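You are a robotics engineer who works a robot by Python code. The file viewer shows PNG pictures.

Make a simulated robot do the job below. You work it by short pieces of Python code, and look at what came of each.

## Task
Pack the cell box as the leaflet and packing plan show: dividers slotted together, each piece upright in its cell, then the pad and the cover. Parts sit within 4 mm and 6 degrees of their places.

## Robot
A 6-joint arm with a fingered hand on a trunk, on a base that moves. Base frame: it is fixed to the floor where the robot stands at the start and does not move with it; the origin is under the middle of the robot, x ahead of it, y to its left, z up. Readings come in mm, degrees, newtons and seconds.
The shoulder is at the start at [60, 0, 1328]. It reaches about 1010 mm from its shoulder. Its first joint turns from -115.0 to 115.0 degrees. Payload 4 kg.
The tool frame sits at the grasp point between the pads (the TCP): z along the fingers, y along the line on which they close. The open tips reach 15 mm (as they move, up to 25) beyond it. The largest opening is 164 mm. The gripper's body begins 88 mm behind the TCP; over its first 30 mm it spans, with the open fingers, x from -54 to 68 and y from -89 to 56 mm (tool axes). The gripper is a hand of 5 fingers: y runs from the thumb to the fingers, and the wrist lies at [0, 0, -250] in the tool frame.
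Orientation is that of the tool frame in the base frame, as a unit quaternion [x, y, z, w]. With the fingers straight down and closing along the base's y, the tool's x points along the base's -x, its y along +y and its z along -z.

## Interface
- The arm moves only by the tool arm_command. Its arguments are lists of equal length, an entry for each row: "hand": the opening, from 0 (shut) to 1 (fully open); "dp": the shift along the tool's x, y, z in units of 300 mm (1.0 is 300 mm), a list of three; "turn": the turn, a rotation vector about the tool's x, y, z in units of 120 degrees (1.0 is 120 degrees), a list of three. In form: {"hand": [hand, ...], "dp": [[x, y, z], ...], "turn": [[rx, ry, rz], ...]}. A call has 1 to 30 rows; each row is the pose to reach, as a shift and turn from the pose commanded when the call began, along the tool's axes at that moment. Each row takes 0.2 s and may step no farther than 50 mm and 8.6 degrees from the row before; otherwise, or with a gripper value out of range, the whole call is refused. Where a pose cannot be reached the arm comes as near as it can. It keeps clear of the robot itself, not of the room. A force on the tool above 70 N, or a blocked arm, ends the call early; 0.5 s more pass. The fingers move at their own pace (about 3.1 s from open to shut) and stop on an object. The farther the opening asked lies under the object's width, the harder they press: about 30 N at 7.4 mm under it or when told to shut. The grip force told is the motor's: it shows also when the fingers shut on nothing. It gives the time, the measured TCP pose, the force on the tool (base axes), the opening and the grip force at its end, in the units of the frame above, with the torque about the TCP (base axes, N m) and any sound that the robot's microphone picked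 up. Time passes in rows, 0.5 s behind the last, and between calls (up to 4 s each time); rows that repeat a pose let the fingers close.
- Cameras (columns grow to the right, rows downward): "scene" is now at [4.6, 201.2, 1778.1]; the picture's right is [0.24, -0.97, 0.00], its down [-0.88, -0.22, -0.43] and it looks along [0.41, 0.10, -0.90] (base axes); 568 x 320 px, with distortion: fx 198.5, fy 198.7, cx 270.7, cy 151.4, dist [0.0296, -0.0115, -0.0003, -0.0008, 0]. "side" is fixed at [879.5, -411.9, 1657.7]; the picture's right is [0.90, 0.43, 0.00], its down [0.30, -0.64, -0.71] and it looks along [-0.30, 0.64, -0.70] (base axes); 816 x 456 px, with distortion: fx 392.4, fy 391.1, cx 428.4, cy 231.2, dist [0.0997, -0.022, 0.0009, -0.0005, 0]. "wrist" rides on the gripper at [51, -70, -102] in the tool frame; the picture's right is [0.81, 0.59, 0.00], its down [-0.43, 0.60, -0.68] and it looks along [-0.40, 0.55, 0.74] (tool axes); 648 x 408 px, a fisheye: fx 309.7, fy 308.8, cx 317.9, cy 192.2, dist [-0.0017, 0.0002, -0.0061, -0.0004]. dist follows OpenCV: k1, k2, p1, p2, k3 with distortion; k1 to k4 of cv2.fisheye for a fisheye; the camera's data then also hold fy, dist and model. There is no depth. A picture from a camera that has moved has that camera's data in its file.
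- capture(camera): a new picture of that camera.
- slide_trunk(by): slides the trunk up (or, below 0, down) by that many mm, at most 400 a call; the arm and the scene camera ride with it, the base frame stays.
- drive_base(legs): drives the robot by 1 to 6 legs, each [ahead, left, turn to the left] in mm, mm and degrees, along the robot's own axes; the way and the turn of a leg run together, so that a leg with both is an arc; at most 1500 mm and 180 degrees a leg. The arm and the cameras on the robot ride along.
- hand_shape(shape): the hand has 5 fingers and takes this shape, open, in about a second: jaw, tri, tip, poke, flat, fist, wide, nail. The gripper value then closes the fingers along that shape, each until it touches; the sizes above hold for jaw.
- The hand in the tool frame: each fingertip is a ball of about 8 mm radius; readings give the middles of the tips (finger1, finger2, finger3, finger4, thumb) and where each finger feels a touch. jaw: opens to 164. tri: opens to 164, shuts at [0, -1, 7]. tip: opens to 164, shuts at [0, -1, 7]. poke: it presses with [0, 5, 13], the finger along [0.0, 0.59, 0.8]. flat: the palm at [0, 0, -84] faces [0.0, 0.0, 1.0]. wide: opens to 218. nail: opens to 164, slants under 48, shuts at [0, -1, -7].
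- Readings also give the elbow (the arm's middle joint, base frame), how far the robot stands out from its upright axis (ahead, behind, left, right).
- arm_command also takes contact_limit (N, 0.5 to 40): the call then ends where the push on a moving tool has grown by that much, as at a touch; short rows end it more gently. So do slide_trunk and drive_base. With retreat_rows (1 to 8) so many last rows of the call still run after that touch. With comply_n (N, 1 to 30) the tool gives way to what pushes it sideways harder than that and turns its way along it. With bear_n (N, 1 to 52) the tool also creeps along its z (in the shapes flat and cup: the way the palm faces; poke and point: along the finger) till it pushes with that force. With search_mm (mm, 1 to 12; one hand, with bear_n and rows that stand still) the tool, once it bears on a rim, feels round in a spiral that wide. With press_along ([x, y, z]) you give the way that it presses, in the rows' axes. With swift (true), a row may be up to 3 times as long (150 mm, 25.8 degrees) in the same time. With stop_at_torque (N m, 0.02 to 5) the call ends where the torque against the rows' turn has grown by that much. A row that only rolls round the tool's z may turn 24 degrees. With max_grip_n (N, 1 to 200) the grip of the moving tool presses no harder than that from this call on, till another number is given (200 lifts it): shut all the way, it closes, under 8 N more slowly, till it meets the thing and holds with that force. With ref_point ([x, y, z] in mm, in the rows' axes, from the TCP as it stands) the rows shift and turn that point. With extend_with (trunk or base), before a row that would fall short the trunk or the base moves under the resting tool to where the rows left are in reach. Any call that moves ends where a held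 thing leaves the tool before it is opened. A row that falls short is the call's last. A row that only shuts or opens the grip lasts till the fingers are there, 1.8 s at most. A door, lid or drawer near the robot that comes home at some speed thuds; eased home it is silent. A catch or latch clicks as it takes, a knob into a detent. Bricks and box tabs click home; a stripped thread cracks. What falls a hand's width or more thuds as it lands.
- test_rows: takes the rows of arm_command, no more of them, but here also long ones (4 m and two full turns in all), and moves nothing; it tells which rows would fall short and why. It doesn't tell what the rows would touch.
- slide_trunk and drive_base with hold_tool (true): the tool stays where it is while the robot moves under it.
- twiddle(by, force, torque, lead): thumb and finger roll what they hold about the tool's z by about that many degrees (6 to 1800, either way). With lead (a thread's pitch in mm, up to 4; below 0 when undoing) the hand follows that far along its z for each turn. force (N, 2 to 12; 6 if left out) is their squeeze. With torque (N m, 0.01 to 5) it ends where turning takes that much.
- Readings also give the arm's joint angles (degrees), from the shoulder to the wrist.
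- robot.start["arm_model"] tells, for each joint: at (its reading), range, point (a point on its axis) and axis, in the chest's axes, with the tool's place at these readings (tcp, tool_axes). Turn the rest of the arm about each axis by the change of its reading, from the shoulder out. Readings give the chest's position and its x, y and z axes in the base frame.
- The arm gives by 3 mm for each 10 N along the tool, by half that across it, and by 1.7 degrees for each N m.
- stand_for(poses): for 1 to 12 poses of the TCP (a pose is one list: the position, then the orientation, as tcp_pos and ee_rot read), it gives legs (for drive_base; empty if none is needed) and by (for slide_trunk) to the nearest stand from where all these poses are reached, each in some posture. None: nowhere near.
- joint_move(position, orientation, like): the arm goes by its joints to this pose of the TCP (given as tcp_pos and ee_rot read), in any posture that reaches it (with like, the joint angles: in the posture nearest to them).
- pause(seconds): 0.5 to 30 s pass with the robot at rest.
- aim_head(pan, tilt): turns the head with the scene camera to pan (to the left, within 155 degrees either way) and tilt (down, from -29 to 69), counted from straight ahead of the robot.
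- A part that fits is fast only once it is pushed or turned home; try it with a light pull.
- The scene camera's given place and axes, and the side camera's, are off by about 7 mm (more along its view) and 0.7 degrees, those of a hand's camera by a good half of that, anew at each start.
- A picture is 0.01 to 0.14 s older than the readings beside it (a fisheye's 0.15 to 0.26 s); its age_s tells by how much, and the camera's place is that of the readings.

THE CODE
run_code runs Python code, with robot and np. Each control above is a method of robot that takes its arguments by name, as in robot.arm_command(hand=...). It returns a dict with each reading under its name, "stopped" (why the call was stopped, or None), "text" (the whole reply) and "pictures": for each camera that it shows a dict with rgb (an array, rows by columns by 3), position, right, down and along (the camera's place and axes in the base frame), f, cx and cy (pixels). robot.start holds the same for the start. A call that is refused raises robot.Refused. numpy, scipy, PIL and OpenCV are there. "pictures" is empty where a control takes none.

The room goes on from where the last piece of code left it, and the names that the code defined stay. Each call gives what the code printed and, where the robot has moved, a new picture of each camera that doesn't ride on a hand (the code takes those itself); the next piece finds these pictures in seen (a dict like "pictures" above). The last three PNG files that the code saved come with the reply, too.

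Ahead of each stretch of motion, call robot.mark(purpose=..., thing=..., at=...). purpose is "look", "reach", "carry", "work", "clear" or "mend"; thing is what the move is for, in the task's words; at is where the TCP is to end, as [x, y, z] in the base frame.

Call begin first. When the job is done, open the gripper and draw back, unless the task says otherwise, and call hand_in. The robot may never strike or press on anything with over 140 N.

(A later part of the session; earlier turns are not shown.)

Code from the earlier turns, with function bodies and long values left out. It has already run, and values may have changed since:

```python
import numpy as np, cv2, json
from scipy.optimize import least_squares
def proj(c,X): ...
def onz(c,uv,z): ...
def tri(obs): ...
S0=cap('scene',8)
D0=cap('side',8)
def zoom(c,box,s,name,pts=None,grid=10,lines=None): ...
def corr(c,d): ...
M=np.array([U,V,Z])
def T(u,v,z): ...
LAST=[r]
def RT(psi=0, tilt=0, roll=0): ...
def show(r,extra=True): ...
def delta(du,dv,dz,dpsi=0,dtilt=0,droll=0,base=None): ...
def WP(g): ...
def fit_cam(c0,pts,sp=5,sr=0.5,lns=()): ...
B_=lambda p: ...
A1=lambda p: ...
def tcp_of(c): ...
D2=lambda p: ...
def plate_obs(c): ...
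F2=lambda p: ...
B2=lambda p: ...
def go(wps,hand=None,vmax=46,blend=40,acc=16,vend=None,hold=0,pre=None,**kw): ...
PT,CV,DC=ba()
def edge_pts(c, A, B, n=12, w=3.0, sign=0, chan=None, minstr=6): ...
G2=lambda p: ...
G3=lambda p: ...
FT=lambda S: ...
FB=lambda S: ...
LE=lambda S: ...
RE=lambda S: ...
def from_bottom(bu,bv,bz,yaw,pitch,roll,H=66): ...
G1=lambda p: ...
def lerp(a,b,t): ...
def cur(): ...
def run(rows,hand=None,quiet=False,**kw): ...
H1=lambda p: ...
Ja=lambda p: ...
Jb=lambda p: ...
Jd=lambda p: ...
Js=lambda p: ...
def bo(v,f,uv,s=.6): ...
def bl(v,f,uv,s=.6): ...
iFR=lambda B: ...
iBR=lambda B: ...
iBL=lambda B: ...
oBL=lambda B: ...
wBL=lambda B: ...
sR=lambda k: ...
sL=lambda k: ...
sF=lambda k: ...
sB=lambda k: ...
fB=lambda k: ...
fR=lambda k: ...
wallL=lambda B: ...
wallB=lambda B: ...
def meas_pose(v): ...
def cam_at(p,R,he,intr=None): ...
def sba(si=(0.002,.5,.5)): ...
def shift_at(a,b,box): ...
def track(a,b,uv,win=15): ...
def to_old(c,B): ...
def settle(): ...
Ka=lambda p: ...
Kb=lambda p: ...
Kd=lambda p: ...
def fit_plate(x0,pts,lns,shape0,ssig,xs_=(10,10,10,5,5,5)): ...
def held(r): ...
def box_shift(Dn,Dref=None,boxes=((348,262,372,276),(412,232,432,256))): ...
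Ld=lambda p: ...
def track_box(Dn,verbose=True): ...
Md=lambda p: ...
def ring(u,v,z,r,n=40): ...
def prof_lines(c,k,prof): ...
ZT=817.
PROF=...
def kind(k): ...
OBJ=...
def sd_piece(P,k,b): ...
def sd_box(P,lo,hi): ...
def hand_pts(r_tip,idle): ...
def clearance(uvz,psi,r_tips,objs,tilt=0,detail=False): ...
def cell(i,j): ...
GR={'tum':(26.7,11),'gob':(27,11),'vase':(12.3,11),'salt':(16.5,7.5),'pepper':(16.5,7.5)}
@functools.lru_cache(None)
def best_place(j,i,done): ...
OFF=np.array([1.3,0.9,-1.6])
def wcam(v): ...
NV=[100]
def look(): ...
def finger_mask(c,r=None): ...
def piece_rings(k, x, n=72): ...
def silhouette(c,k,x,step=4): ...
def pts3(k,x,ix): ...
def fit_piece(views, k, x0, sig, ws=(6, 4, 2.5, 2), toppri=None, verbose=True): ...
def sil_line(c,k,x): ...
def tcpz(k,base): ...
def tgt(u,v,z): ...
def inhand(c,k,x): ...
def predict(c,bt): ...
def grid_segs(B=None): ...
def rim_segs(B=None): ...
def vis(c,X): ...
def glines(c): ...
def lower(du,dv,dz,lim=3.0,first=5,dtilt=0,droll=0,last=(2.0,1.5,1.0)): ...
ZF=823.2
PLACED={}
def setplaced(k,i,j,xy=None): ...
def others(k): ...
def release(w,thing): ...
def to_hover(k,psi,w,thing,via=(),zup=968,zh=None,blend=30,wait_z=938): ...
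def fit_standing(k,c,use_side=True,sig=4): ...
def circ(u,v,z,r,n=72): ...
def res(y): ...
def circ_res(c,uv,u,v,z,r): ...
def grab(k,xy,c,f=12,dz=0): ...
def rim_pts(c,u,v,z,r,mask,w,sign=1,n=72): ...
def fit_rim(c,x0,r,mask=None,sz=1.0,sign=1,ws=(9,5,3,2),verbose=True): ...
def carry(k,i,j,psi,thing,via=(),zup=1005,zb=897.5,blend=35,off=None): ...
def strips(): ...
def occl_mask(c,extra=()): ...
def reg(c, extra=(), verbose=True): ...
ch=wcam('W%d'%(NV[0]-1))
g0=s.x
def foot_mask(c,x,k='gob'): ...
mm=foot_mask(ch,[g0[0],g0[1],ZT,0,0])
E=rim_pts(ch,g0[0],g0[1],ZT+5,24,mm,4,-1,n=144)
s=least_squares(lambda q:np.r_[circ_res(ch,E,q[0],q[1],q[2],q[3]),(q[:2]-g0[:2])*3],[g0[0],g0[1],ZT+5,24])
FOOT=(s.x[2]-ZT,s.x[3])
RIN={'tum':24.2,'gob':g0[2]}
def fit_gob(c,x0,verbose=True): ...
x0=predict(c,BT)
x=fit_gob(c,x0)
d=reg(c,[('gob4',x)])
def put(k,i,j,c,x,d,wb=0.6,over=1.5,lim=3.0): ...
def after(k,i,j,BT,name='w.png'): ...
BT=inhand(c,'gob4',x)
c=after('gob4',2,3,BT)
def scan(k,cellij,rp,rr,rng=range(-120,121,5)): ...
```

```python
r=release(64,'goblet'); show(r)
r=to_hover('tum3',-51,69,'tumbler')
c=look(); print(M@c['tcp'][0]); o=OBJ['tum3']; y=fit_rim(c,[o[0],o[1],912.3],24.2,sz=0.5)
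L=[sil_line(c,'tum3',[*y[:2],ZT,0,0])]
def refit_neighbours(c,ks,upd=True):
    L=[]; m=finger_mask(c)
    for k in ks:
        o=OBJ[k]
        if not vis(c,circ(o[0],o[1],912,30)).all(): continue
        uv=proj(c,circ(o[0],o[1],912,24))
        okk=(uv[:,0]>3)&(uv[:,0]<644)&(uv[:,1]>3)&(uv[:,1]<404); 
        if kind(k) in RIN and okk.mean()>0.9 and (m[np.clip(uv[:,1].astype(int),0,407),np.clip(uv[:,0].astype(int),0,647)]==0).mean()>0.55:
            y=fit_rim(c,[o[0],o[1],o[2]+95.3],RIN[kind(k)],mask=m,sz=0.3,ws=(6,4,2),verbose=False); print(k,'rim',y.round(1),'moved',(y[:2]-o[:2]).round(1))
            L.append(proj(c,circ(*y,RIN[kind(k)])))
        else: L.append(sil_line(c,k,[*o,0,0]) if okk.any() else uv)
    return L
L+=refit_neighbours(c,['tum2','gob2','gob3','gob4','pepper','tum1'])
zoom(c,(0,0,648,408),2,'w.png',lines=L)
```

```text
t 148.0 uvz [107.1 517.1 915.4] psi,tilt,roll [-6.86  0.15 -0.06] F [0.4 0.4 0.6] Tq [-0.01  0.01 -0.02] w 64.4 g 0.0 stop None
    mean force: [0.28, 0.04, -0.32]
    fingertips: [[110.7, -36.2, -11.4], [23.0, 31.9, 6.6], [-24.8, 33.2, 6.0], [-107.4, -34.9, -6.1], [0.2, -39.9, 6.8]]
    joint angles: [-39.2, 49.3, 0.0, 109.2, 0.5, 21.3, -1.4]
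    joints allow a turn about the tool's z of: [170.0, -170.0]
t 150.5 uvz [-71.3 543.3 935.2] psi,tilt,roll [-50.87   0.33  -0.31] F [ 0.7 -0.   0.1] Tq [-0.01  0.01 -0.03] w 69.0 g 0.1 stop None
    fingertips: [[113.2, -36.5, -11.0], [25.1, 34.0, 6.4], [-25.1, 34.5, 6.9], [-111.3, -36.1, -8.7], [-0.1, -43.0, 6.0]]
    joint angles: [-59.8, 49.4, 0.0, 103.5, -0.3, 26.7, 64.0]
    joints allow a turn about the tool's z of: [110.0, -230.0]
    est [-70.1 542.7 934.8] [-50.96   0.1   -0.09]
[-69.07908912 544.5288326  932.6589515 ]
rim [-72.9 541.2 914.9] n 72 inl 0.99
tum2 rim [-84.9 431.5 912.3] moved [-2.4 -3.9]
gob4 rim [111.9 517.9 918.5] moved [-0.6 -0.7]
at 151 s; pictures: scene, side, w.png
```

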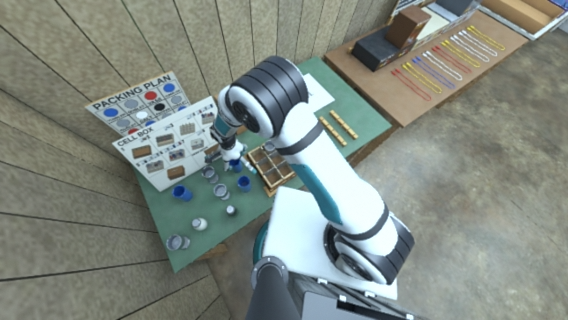

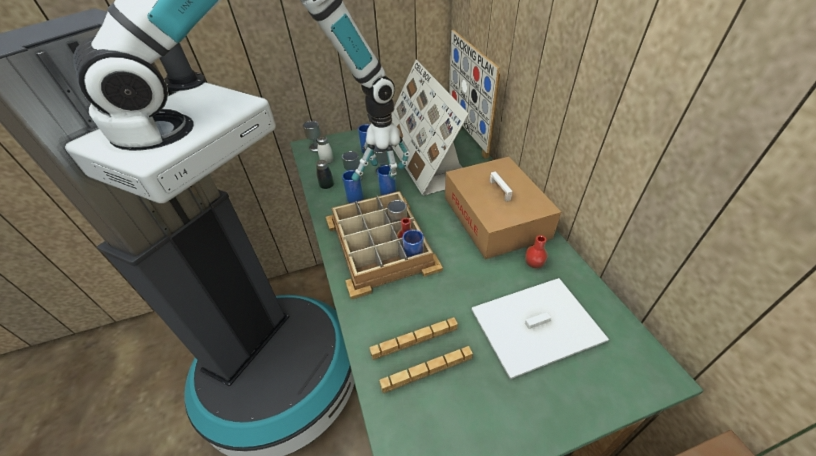

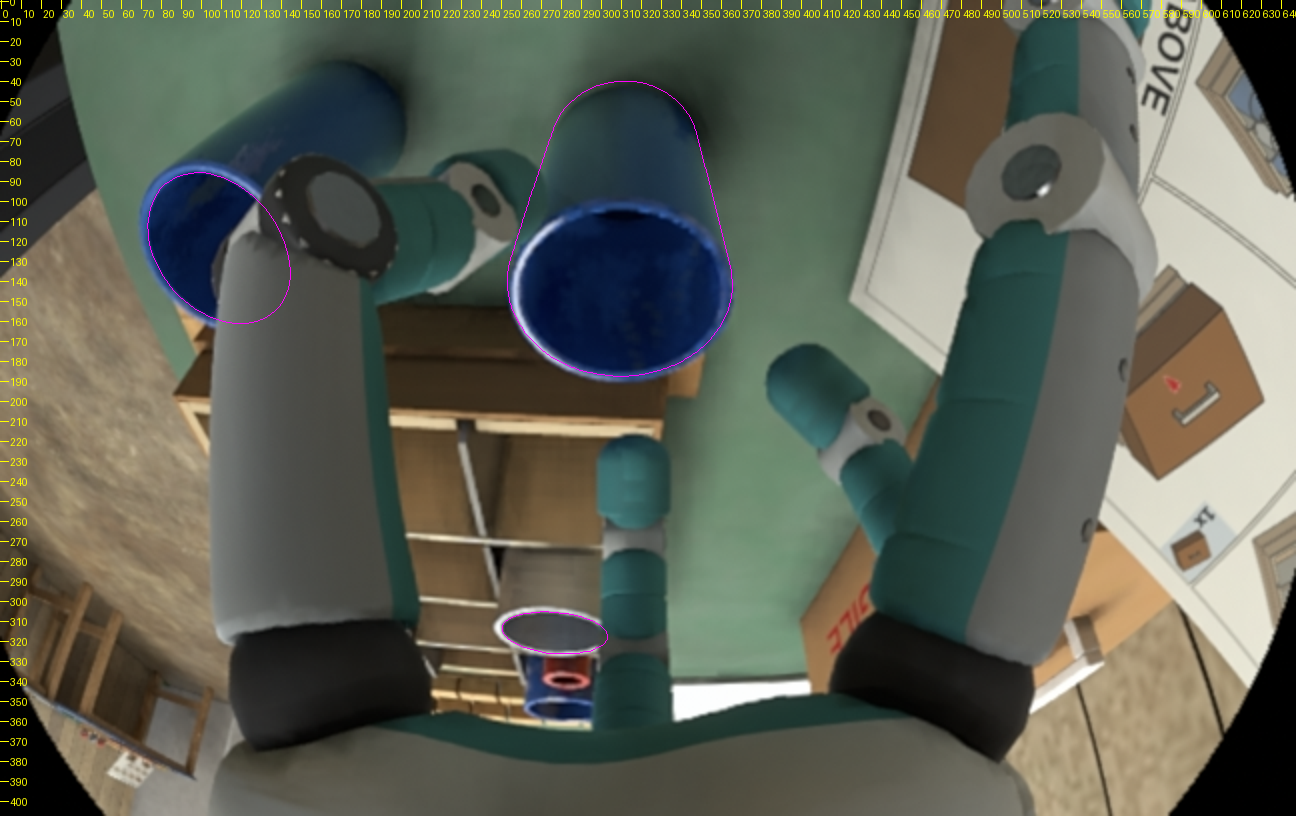

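```python
OBJ['tum2'][:2]=(-84.5,432); gx=np.array([-72.4,541.3]); OBJ['tum3'][:2]=gx
print(clearance((*gx,tcpz('tum3',ZT)),-51,[35,42],others('tum3')))
r=grab('tum3',gx,c,dz=1.2)
c=look(); show(LAST[0]); print(M@c['tcp'][0]); y=fit_rim(c,[*gx,913.5],24.2)
x=[*gx,y[2]-95.3,y[0]-gx[0],y[1]-gx[1]]
def fit_tum(c,x0,verbose=True):
    y=fit_rim(c,[x0[0]+x0[3],x0[1]+x0[4],x0[2]+95.3],RIN['tum'],verbose=verbose); zb=y[2]-95.3
    m=finger_mask(c); cv2.fillConvexPoly(m,cv2.convexHull(np.round(proj(c,circ(*y,31))).astype(np.int32)),1)
    q=np.array([x0[0],x0[1],zb,y[0]-x0[0],y[1]-x0[1]])
    return fit_piece([(c,m,0.6,3,0.7)],'tum',q,[2.5,2.5,0.1,9,9],toppri=(y[:2],0.05),verbose=verbose)
x=fit_tum(c,x)
zoom(c,(200,0,440,260),4,'w.png',lines=[sil_line(c,'tum3',x),proj(c,circ(*y,24.2))])
```

```text
(np.float64(12.825724087119504), 'gob3')
t 153.5 uvz [-74.3 540.6 912.3] psi,tilt,roll [-50.87   0.33  -0.31] F [ 0.7 -1.1 -0.6] Tq [ 0.03 -0.04 -0.04] w 49.3 g 12.1 stop None
    fingertips: [[102.1, -33.3, -1.9], [18.6, 25.6, 6.1], [-18.6, 26.8, 7.9], [-101.1, -32.6, -1.0], [0.5, -31.4, 6.0]]
    touch: [-, [15.2, 22.6, 6.6], [-17.0, 22.4, 7.3], -, [1.1, -27.3, 5.8]]
    joint angles: [-60.3, 52.2, 0.0, 102.8, -0.3, 24.5, 64.4]
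    joints allow a turn about the tool's z of: [100.0, -230.0]
    est [-73.3 540.1 911.6] [-50.93   0.17  -0.16]
t 154.0 uvz [-74.4 540.7 912.3] psi,tilt,roll [-50.87   0.33  -0.31] F [ 0.3 -0.6  0.5] Tq [ 0.03 -0.06  0.01] w 49.3 g 12.0 stop None
    mean force: [0.22, -0.07, -0.08]
    fingertips: [[94.3, -30.0, 2.8], [18.6, 25.6, 6.1], [-18.6, 26.8, 7.9], [-96.4, -31.9, 1.4], [0.5, -31.4, 6.0]]
    touch: [-, [14.7, 21.8, 6.4], [-16.9, 22.5, 7.9], -, [1.2, -26.6, 5.9]]
    joint angles: [-60.3, 52.2, 0.0, 102.8, -0.4, 24.6, 64.4]
[-71.5793462  540.62362107 909.0353017 ]
rim [-73.4 539.8 914.7] n 72 inl 0.97
rim [-73.5 539.8 914.7] n 72 inl 0.99
tum bottom [-70.9 541.1 819.4] top offset [-2.5 -1.2] n [49] inl 0.98 sd [0.1 0.1 0.1 0.1 0.1]
at 154 s; pictures: scene, side, w.png
```

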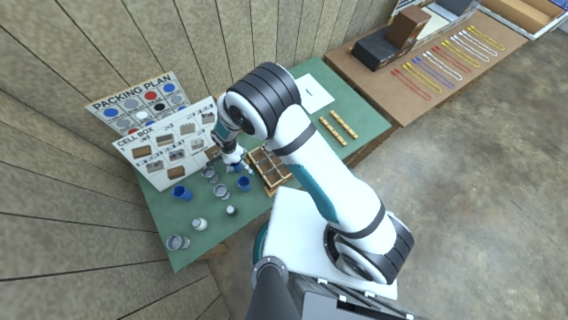

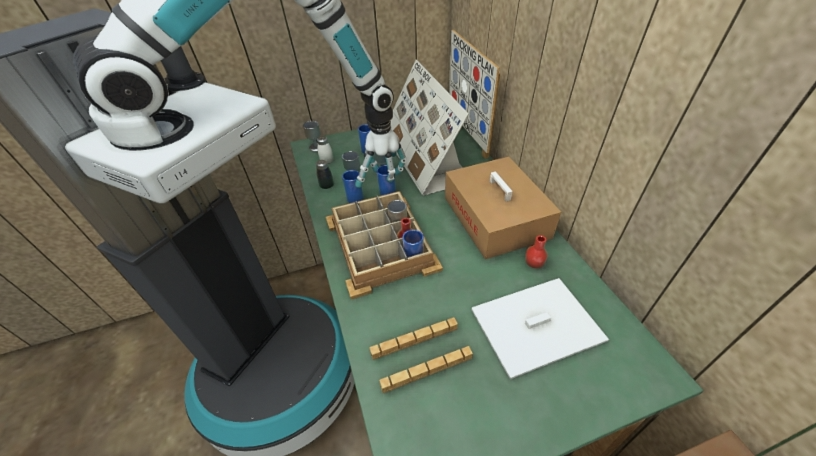

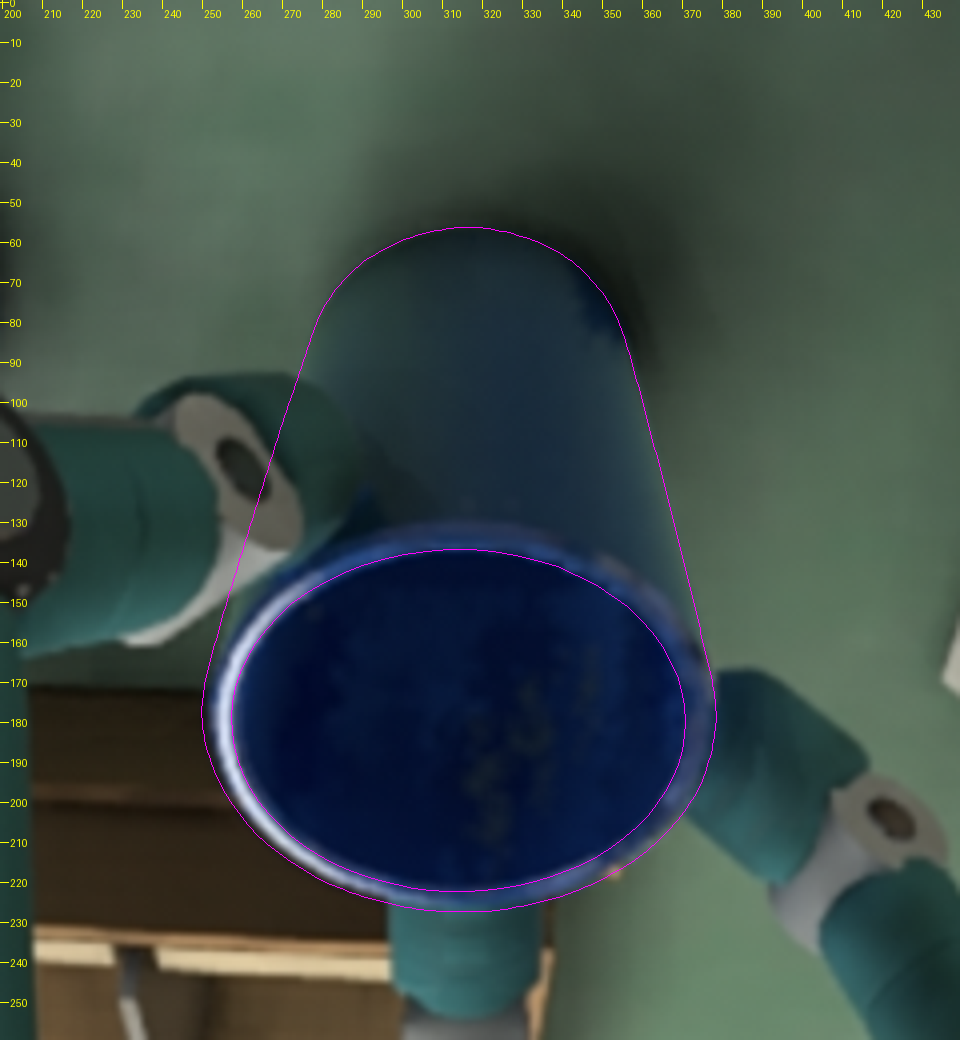

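```python
RIN['tum']=24.4
x=fit_tum(c,x); BT=inhand(c,'tum3',x); print(np.round(BT,1))
r=carry('tum3',1,3,-13,'tumbler',zup=1006,off=M@(RT(-13)@np.array([0,0.8,0])))
c=look(); show(LAST[0],False); x0=predict(c,BT); print(np.round(x0,1),M@c['tcp'][0]); x=fit_tum(c,x0); d=reg(c,[('tum3',x)]); print('off',(cell(1,3)+d-x[:2]).round(1))
zoom(c,(120,0,520,260),3.5,'w.png',lines=[sil_line(c,'tum3',x)]+glines(c))
```

```text
rim [-72.9 539.9 914.1] n 72 inl 0.97
tum bottom [-70.8 541.1 818.8] top offset [-2.1 -1.3] n [49] inl 1.0 sd [0.1 0.1 0.1 0.1 0.1]
[[-0.4  0.5 90.2]
 [ 0.2 -1.5 -4.8]]
t 156.4 uvz [ 47.2 519.3 988.3] psi,tilt,roll [-13.27  -0.21   0.15] F [ 1.2  0.8 -0.5] Tq [ 0.01 -0.04  0.01] w 49.2 g 11.8 stop None
    fingertips: [[89.1, -29.0, 5.2], [18.6, 25.6, 6.1], [-18.6, 26.8, 7.9], [-89.9, -28.7, 5.5], [0.5, -31.4, 6.0]]
    touch: [-, [15.0, 22.6, 6.6], [-17.2, 22.5, 7.0], -, [0.7, -27.1, 6.4]]
    joint angles: [-46.6, 38.6, 0.0, 113.3, -0.2, 28.0, 12.9]
    joints allow a turn about the tool's z of: [160.0, -180.0]
    est [ 45.9 518.9 989.6] [-13.08  -0.06   0.04]
t 156.9 uvz [ 47.  519.1 988.6] psi,tilt,roll [-13.27  -0.21   0.15] F [-0.2  0.2 -1.1] Tq [0.   0.04 0.02] w 49.2 g 11.9 stop None
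[ 50.  519.2 896.6  -1.4  -1.5] [ 49.19970037 519.07339584 986.83184389]
rim [ 49.2 518.9 989.6] n 71 inl 0.97
tum bottom [ 49.  519.3 894.4] top offset [ 0.2 -0.4] n [53] inl 1.0 sd [0.1 0.1 0.1 0.1 0.1]
grid shift [-0.2  0.4] n [20, 19] iqr [np.float64(0.1), np.float64(0.4)]
off [-2.7 -0.1]
at 157 s; pictures: scene, side, w.png
```

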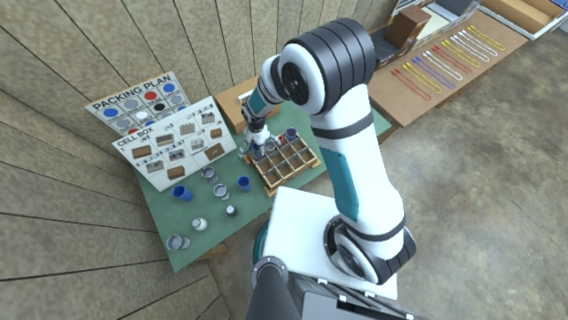

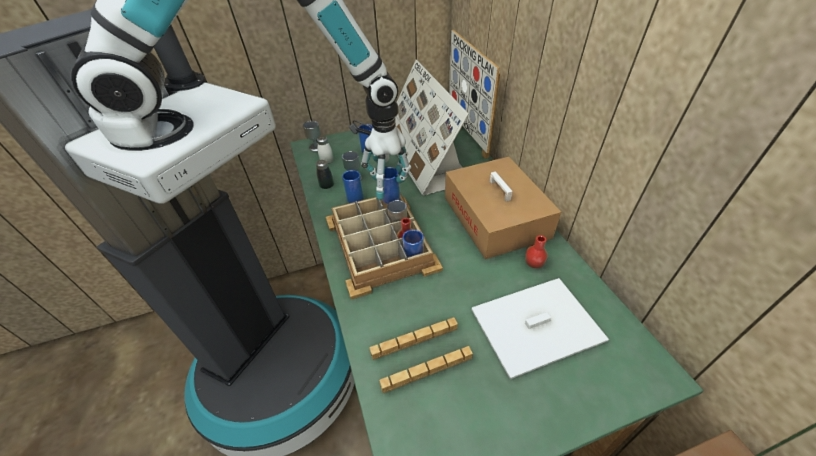

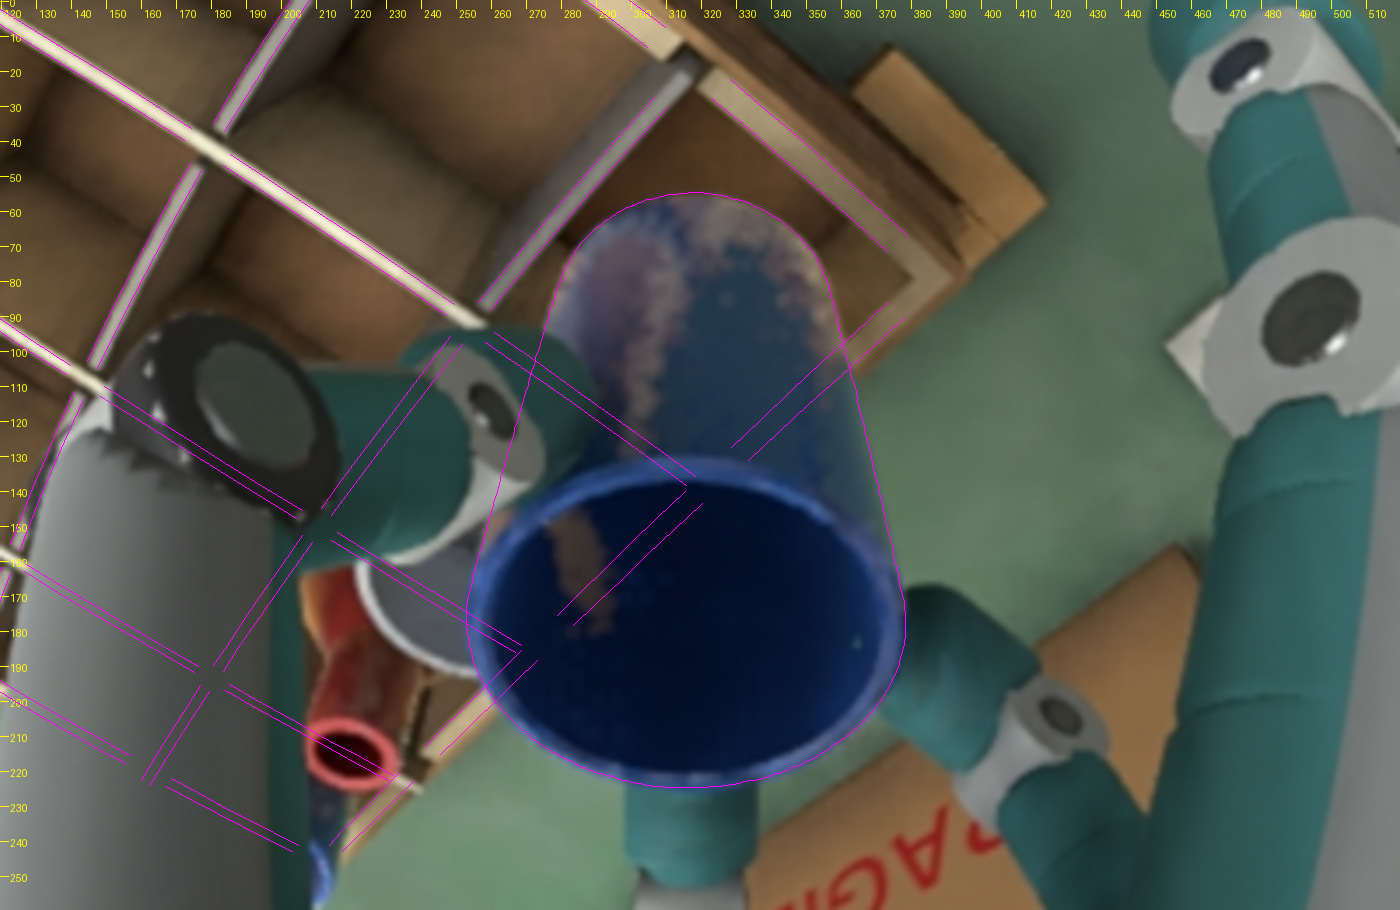

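```python
BT=inhand(c,'tum3',x)
r=put('tum3',1,3,c,x,d,over=1.0)
c=after('tum3',1,3,BT)
```

```text
shift [-2.8  0.1] [-1.4 -0.4] -72.9
t 160.6 uvz [ 46.  519.5 917. ] psi,tilt,roll [-13.27  -0.21   0.15] F [-0.3  0.  -1.2] Tq [ 0.01 -0.    0.01] w 49.1 g 12.5 stop None
    fingertips: [[89.1, -29.0, 5.2], [19.6, 26.4, 7.1], [-18.6, 26.8, 7.9], [-89.9, -28.7, 5.5], [0.5, -31.4, 6.0]]
    touch: [-, [15.9, 21.0, 8.0], [-15.9, 22.1, 6.7], -, [1.2, -26.6, 6.2]]
    joint angles: [-46.7, 48.8, 0.0, 109.8, -0.3, 21.4, 13.2]
    joints allow a turn about the tool's z of: [160.0, -180.0]
    est [ 45.  518.8 916.7] [-13.14  -0.11   0.08]
t 161.1 uvz [ 45.8 519.5 917.1] psi,tilt,roll [-13.27  -0.21   0.15] F [-0.6 -0.1 -1. ] Tq [-0.03 -0.01  0.01] w 49.1 g 12.0 stop None
    mean force: [-0.13, -0.11, -1.45]
    fingertips: [[89.1, -29.0, 5.2], [19.6, 26.4, 7.1], [-18.6, 26.8, 7.9], [-89.9, -28.7, 5.5], [0.5, -31.4, 6.0]]
    touch: [-, [16.0, 21.1, 7.5], [-15.9, 21.9, 6.6], -, [1.2, -27.1, 5.8]]
    joint angles: [-46.8, 48.8, 0.0, 109.8, -0.3, 21.4, 13.2]
grid shift [-1.   1.1] n [25, 29] iqr [np.float64(0.1), np.float64(1.4)]
pred [ 47.1 519.8 822.4   0.2  -0.4] bottom off [ 1.6 -0.1]
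rim [ 46.8 519.2 918. ] n 72 inl 0.96
top off centre [ 1.3 -0.8]
at 161 s; pictures: scene, side, w.png
```

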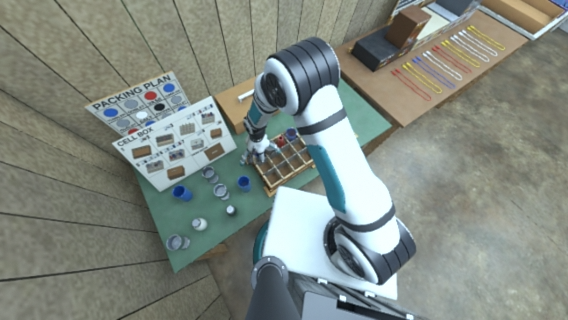

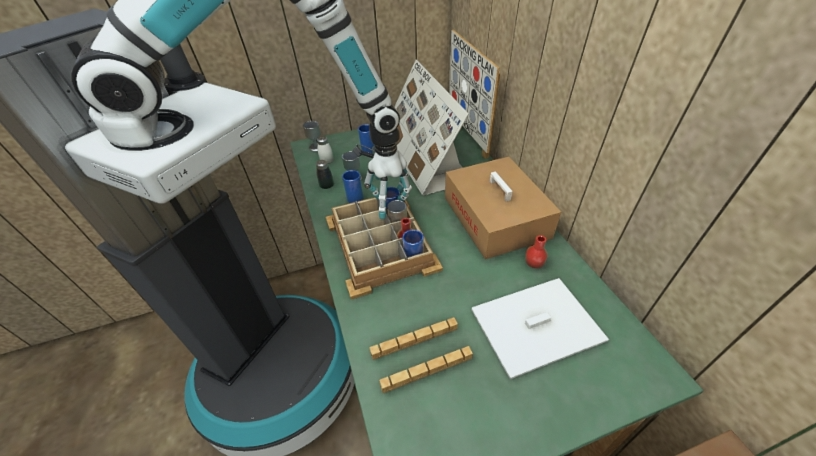

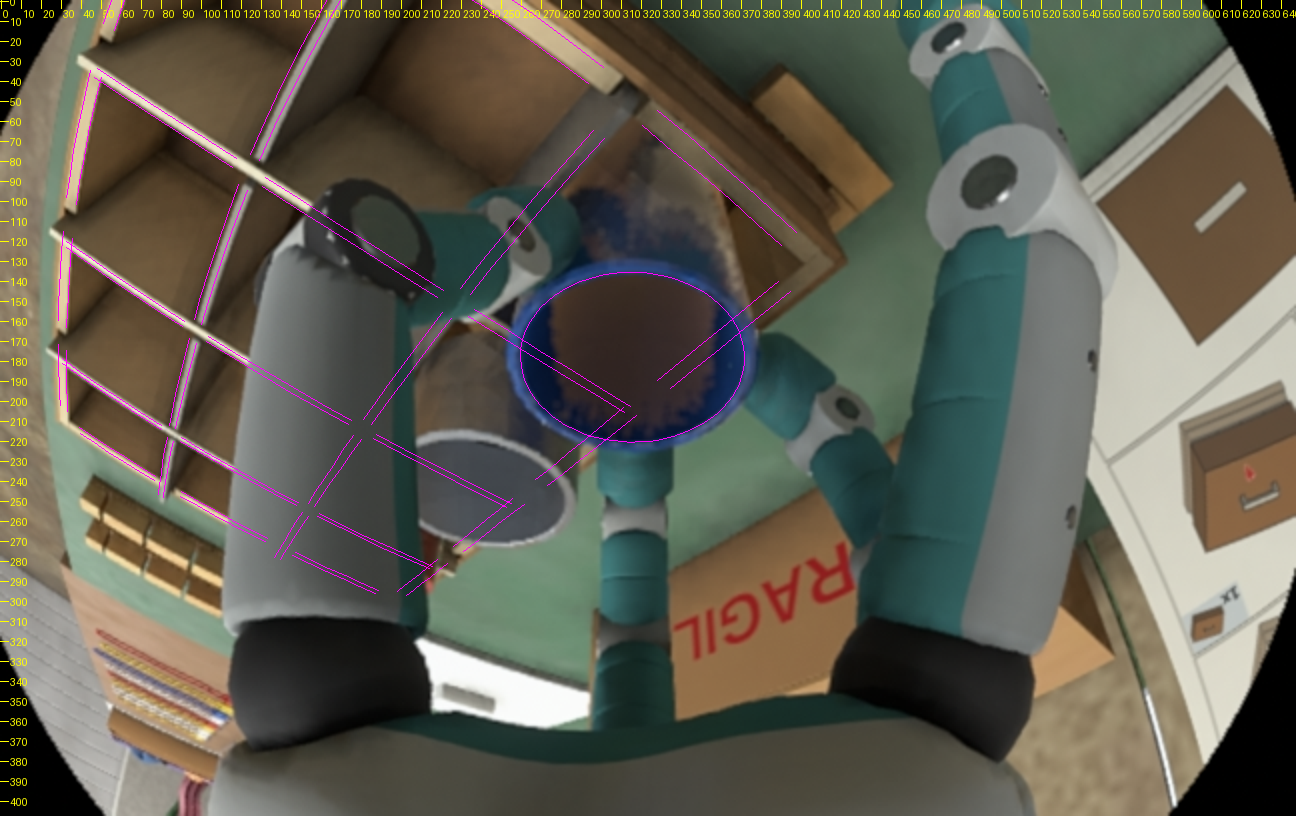

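```python
setplaced('tum3',1,3)
Dc=corr(D0,DC[1]); Sc=corr(S0,DC[0])
ks=['pepper','salt','gob1','gob2','gob3','tum1','tum2']
zoom(Dc,(295,115,400,210),11,'s.png',lines=[sil_line(Dc,k,[*OBJ[k],0,0]) for k in ks])
zoom(Sc,(160,150,260,255),10,'s2.png',lines=[sil_line(Sc,k,[*OBJ[k],0,0]) for k in ks])
import itertools
def best_place(k,ij,placed,rr,rng=range(-100,101,4)):
    ob={n:np.array([*cell(*v),ZF]) for n,v in placed.items()}
    b=[(clearance((*cell(*ij),tcpz(k,ZF)),psi,rr,ob)[0],psi) for psi in rng]
    return [(p,round(float(v),1)) for n,(v,p) in enumerate(b) if v>1 and v>=max(x[0] for x in b[max(0,n-1):n+2])]
RR={'tum':[35.5,39.5],'gob':[35.5,39.5],'salt':[25,30],'pepper':[25,30],'vase':[20,26]}
tg={'pepper':(3,2),'salt':(2,2),'gob2':(4,2),'gob3':(1,2)}
for order in (['pepper','salt','gob2','gob3'],['gob2','gob3','pepper','salt'],['gob2','pepper','salt','gob3']):
    pl=dict(PLACED); print(order)
    for k in order: print('  ',k,best_place(k,tg[k],pl,RR[kind(k)])); pl[k]=tg[k]
```

```text
['pepper', 'salt', 'gob2', 'gob3']
   pepper [(-96, 2.7), (-92, 2.7), (-32, 2.7), (-28, 2.7), (-24, 2.7), (-20, 2.7), (-16, 2.7), (-12, 2.7), (-8, 2.7), (-4, 2.7), (0, 2.7), (4, 2.7), (8, 2.7), (12, 2.7), (16, 2.7), (20, 2.7), (24, 2.7), (28, 2.7), (32, 2.7), (36, 2.7), (88, 2.7), (92, 2.7)]
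   salt [(0, 2.7), (80, 2.7)]
   gob2 [(0, 2.8), (76, 5.4)]
   gob3 [(-76, 5.2), (0, 2.8)]
['gob2', 'gob3', 'pepper', 'salt']
   gob2 [(-80, 5.1), (0, 2.8), (76, 6.1)]
   gob3 [(-76, 5.8), (0, 2.8)]
   pepper [(-92, 2.7)]
   salt []
['gob2', 'pepper', 'salt', 'gob3']
   gob2 [(-80, 5.1), (0, 2.8), (76, 6.1)]
   pepper [(-92, 2.7), (-20, 2.7), (-16, 2.7), (-12, 2.7)]
   salt [(0, 2.7), (80, 2.7)]
   gob3 [(-76, 5.2), (0, 2.8)]
at 161 s; pictures: s.png, s2.png
```

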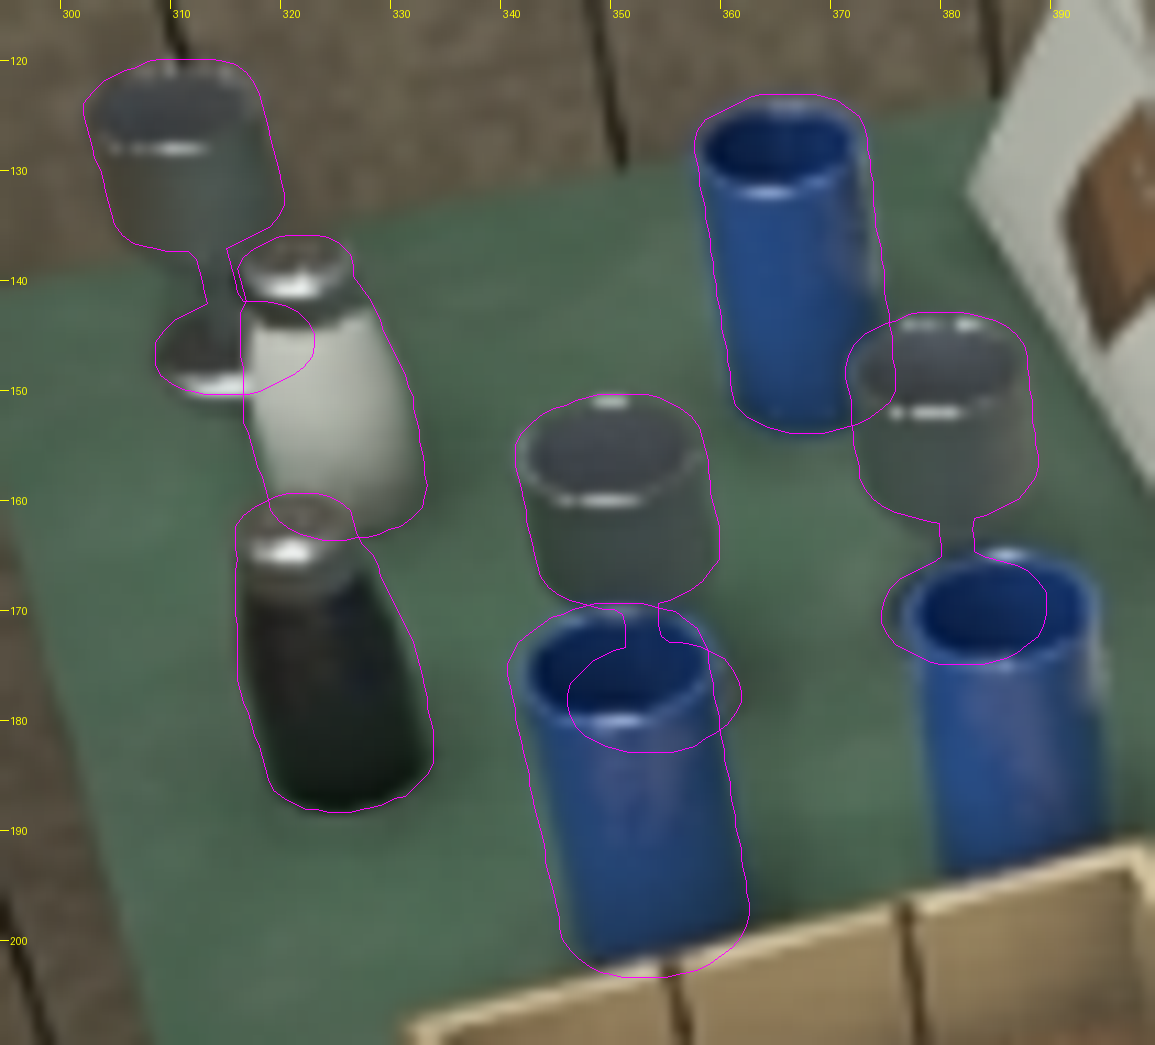

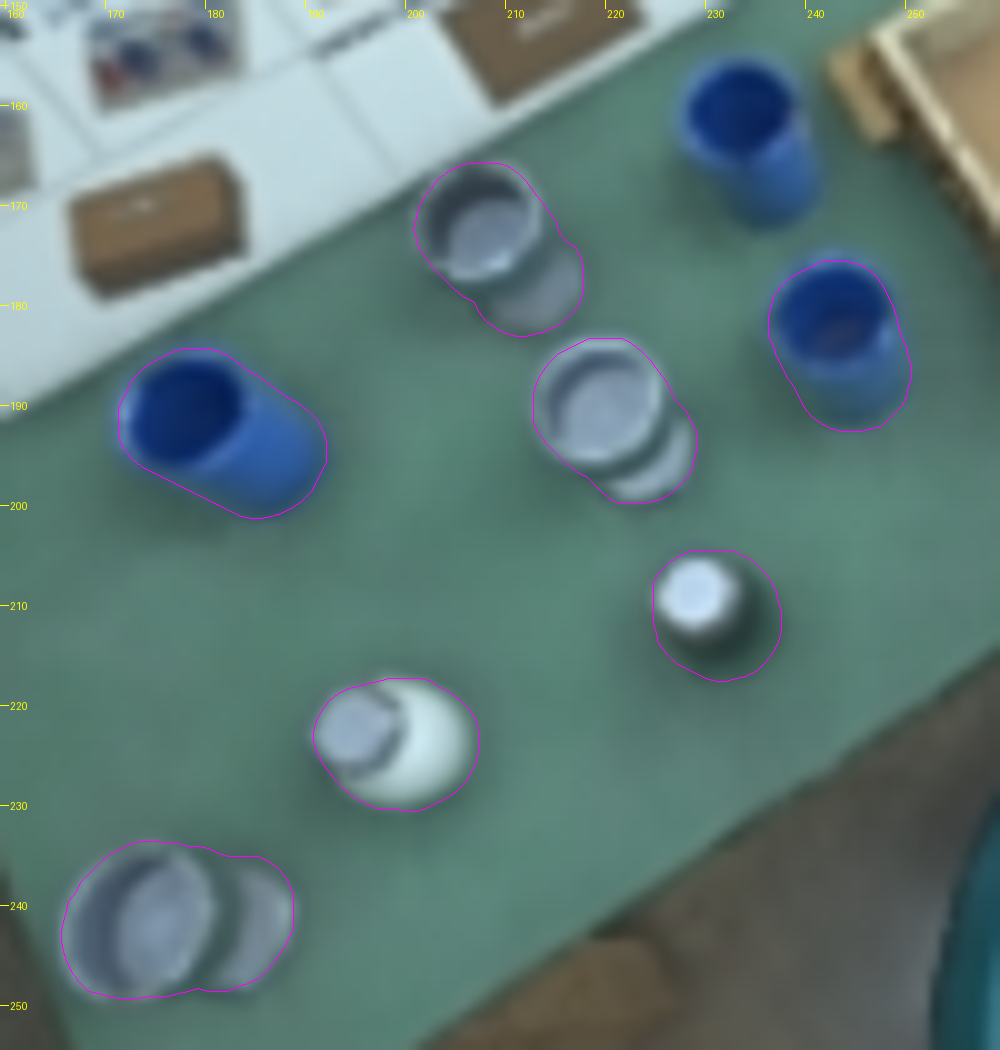

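```python
scan('pepper',(3,2),[25,33],[25,30],range(-60,61,10))
r=run([delta(-0.8,0,-1.2)],quiet=True); 
r=release(63,'tumbler'); show(r)
r=to_hover('pepper',0,50,'pepper',via=[((-130,480,968),RT(-5))])
if r:
    c=look(); print(M@c['tcp'][0]); o=OBJ['pepper']
    L=[sil_line(c,'pepper',[*o,0,0])]+refit_neighbours(c,['tum2','gob2','gob3','tum3','tum1','salt'])
    zoom(c,(0,0,648,408),2,'w.png',lines=L); zoom(c,(240,20,400,200),6,'w0.png')
```

```text
pick  -60:19g2 -50:16g2 -40:10st -30:3st -20:9st -10:23g2 0:26g2 10:20g2 20:16g2 30:7t2
place -30:2.7bx -20:2.7bx -10:2.7bx 0:2.7bx 10:2.7bx 20:2.7bx 30:2.7bx
t 163.3 uvz [ 44.3 517.8 916.2] psi,tilt,roll [-13.27  -0.21   0.15] F [0.2 0.3 0.2] Tq [0.01 0.01 0.01] w 62.1 g 0.1 stop None
    mean force: [-0.09, -0.12, -0.19]
    fingertips: [[106.2, -35.5, -5.3], [23.2, 31.2, 6.9], [-23.8, 32.5, 6.4], [-110.7, -36.0, -9.4], [0.2, -39.0, 7.3]]
    joint angles: [-47.0, 49.0, 0.0, 109.8, -0.3, 21.2, 13.4]
    joints allow a turn about the tool's z of: [160.0, -180.0]
t 166.5 uvz [-192.9  363.3  926.9] psi,tilt,roll [ 0.12 -0.23  0.28] F [-0.2 -0.3  0. ] Tq [0.   0.01 0.01] w 49.1 g 0.1 stop None
    fingertips: [[111.8, -36.8, -11.4], [20.0, 26.1, 6.9], [-18.8, 25.3, 6.9], [-112.4, -35.8, -10.3], [-0.5, -32.0, 5.6]]
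    joint angles: [-83.4, 42.3, 0.0, 124.4, 0.2, 13.3, 36.0]
    joints allow a turn about the tool's z of: [130.0, -210.0]
    est [-193.3  363.3  926.7] [ 0.04 -0.07  0.08]
[-191.37061752  363.57629658  925.00728192]
tum2 rim [-78.  438.7 908.4] moved [6.5 6.7]
tum1 rim [-339.9  551.5  912.3] moved [-2.9 -1.4]
at 167 s; pictures: scene, side, w.png, w0.png
```

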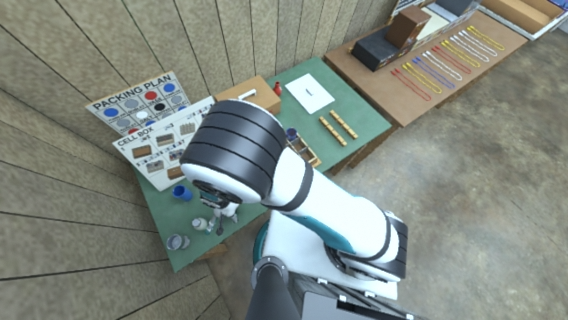

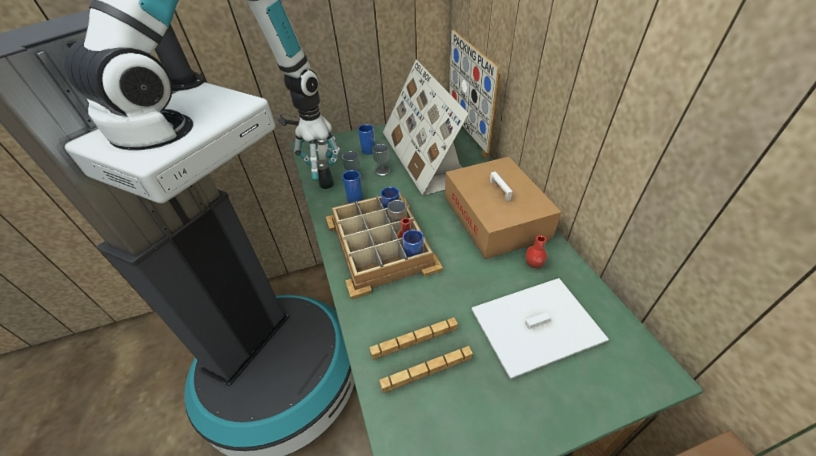

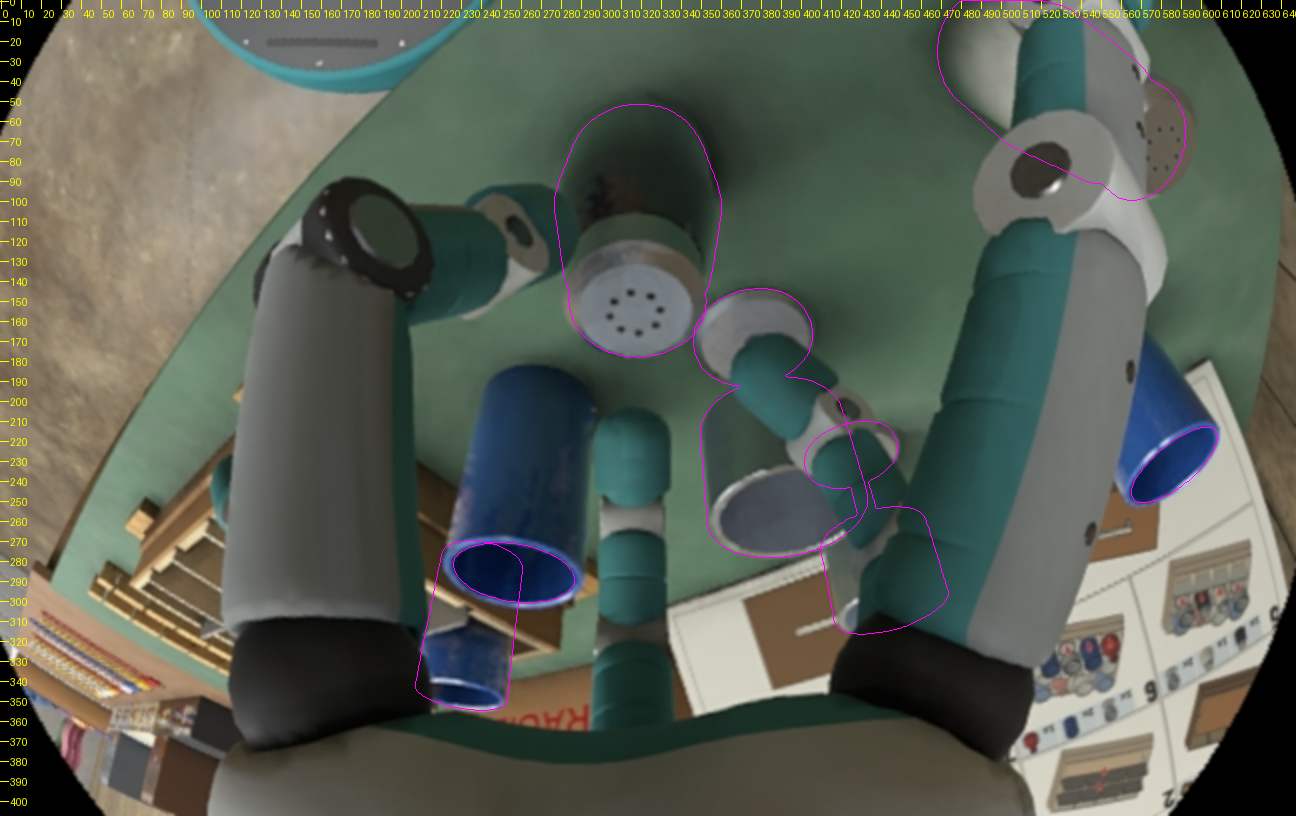

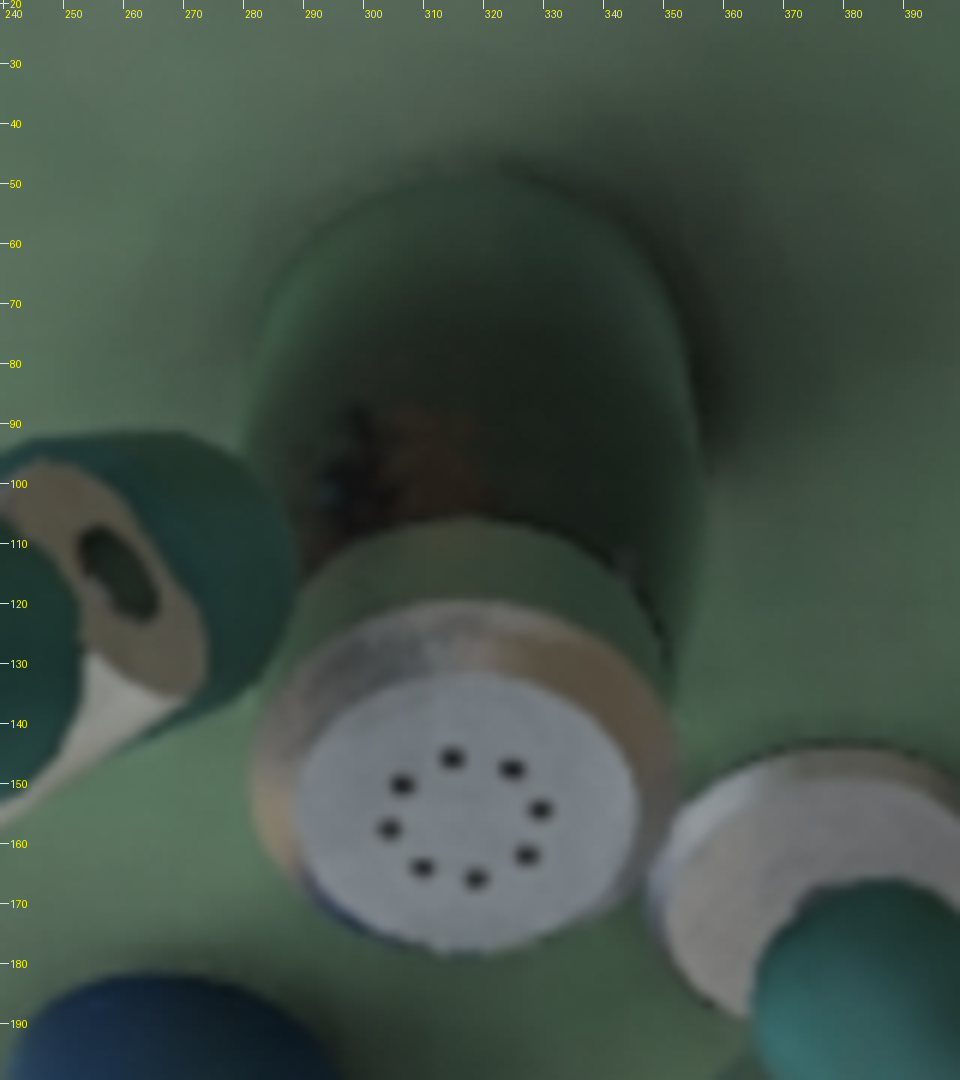

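```python
holes=np.array([(314.5,145.5),(324.4,147.3),(329.2,154),(326.8,161.6),(318.4,165.5),(309.4,163.6),(304,157.2),(306.1,149.8)])
hc=holes.mean(0); print(hc)
Dc=corr(D0,DC[1]); Sc=corr(S0,DC[0])
try: 
    X=tri([(c,hc),(Dc,(321.2,162.3)),(Sc,(228.7,208.3))]); print(X, M@(X[0] if isinstance(X,tuple) else X))
    X=tri([(c,hc),(Dc,(321.2,162.3))]); print(M@(X[0] if isinstance(X,tuple) else X))
except Exception as e: print(e)
top=[(316.7,131.2),(288.2,153),(345.3,153),(316,178)]; ch_=[(316.5,119),(280.7,147),(352.5,147)]; lo=[(316.5,105.3),(296,111.5),(338,111.3)]; bot=[(319,48),(295,57),(343,58)]
for zt in (902,904,906,908,910,912):
    p=M@onz(c,hc[None],zt)[0]
    rt=circ_res(c,top,p[0],p[1],zt,0).mean()
    s=least_squares(lambda q:circ_res(c,ch_,p[0],p[1],q[0],q[1]),[zt-4,17]); s2=least_squares(lambda q:circ_res(c,lo,p[0],p[1],q[0],s.x[1]),[zt-16])
    print(zt,p.round(1),'rt',rt.round(1),'band top',s.x.round(1),'band bottom',s2.x.round(1),'foot r',circ_res(c,bot,p[0],p[1],ZT+1,0).round(1),'hole r',circ_res(c,holes,p[0],p[1],zt,0).mean().round(2))
```

```text
[316.6    155.5625]
(array([108.470415  , 397.43875713, 905.59825351]), [0.5, 0.7, 1.1]) [-191.32541611  364.8533702   905.59825351]
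[-190.97450301  364.33579463  905.60574345]
902 [-189.4  366.6  902. ] rt 14.6 band top [897.3  18.7] band bottom [882.3] foot r [31.6 29.5 30.1] hole r 6.43
904 [-190.3  365.5  904. ] rt 14.4 band top [899.4  18.4] band bottom [884.6] foot r [30.2 28.3 28.9] hole r 6.33
906 [-191.2  364.3  906. ] rt 14.2 band top [901.5  18.1] band bottom [886.9] foot r [28.7 27.1 27.8] hole r 6.22
908 [-192.   363.1  908. ] rt 14.0 band top [903.5  17.8] band bottom [889.2] foot r [27.3 26.  26.7] hole r 6.12
910 [-192.9  362.   910. ] rt 13.7 band top [905.6  17.5] band bottom [891.6] foot r [25.8 24.8 25.6] hole r 6.02
912 [-193.8  360.8  912. ] rt 13.5 band top [907.7  17.2] band bottom [893.9] foot r [24.3 23.7 24.5] hole r 5.92
at 167 s; pictures: none, as the robot has not moved
```

```python
for k in ('salt','pepper'):
    PROF[k]=[(0,26.5),(8,27),(35,24.8),(70,18.5),(70.5,18),(85,18),(89.5,14.2)]; GR[k]=(18,9)
gx=np.array([-191.3,364.2]); OBJ['pepper'][:2]=gx
r=grab('pepper',gx,c)
c=look(); show(LAST[0]); print(M@c['tcp'][0])
def cap_top(c,x0,z):
    # centre of the ring of holes
    g=cv2.GaussianBlur(c['rgb'].astype(float).mean(2),(0,0),0.8); bg=cv2.medianBlur(c['rgb'].mean(2).astype(np.uint8),9).astype(float); dk=bg-g
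    m=np.zeros(g.shape,np.uint8); cv2.fillConvexPoly(m,np.round(proj(c,circ(x0[0],x0[1],z,11.5))).astype(np.int32),1); dk*=m
    from scipy.ndimage import label,center_of_mass
    lb,n=label(dk>0.4*dk.max()); P=np.array(center_of_mass(dk,lb,range(1,n+1)))[:,::-1]
    s=least_squares(lambda q:circ_res(c,P,q[0],q[1],z,6.2)/0.2,x0[:2],loss='cauchy'); print('holes',n,s.x.round(1),np.abs(s.fun*0.2).max().round(2)); return s.x
t=cap_top(c,gx,906.5); x=[*gx,ZT,*(t-gx)]
zoom(c,(200,0,440,260),4,'w.png',lines=[sil_line(c,'pepper',x)])
```

```text
t 169.1 uvz [-192.   364.2  904.8] psi,tilt,roll [ 0.12 -0.19  0.17] F [-0.7  0.2  0.3] Tq [-0.03  0.03  0.01] w 30.0 g 8.3 stop None
    fingertips: [[111.4, -36.3, -10.4], [12.5, 17.1, 7.0], [-10.4, 15.1, 7.5], [-110.0, -35.6, -8.9], [0.0, -26.9, 6.6]]
    touch: [-, [9.2, 12.1, 6.9], [-6.7, 10.2, 7.5], -, [1.1, -20.8, 7.4]]
    joint angles: [-83.1, 45.9, 0.0, 122.7, 0.2, 11.4, 35.7]
    joints allow a turn about the tool's z of: [140.0, -210.0]
    est [-192.9  364.5  905.8] [ 0.06 -0.11  0.11]
t 169.6 uvz [-192.   364.   904.7] psi,tilt,roll [ 0.12 -0.23  0.28] F [-0.5 -0.6 -0.8] Tq [-0.06  0.04 -0.03] w 29.0 g 8.9 stop None
    mean force: [0.1, -0.36, -0.05]
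    fingertips: [[103.1, -33.2, -2.1], [11.8, 16.2, 7.3], [-10.6, 14.9, 5.9], [-100.5, -33.2, -1.0], [0.0, -25.8, 6.6]]
    touch: [-, [9.5, 11.9, 7.4], [-7.1, 10.4, 6.6], -, [0.9, -20.9, 7.0]]
    joint angles: [-83.1, 45.9, 0.0, 122.7, 0.3, 11.4, 35.5]
[-190.83540868  365.00383161  902.44128448]
holes 8 [-192.3  363.1] 0.16
at 170 s; pictures: scene, side, w.png
```

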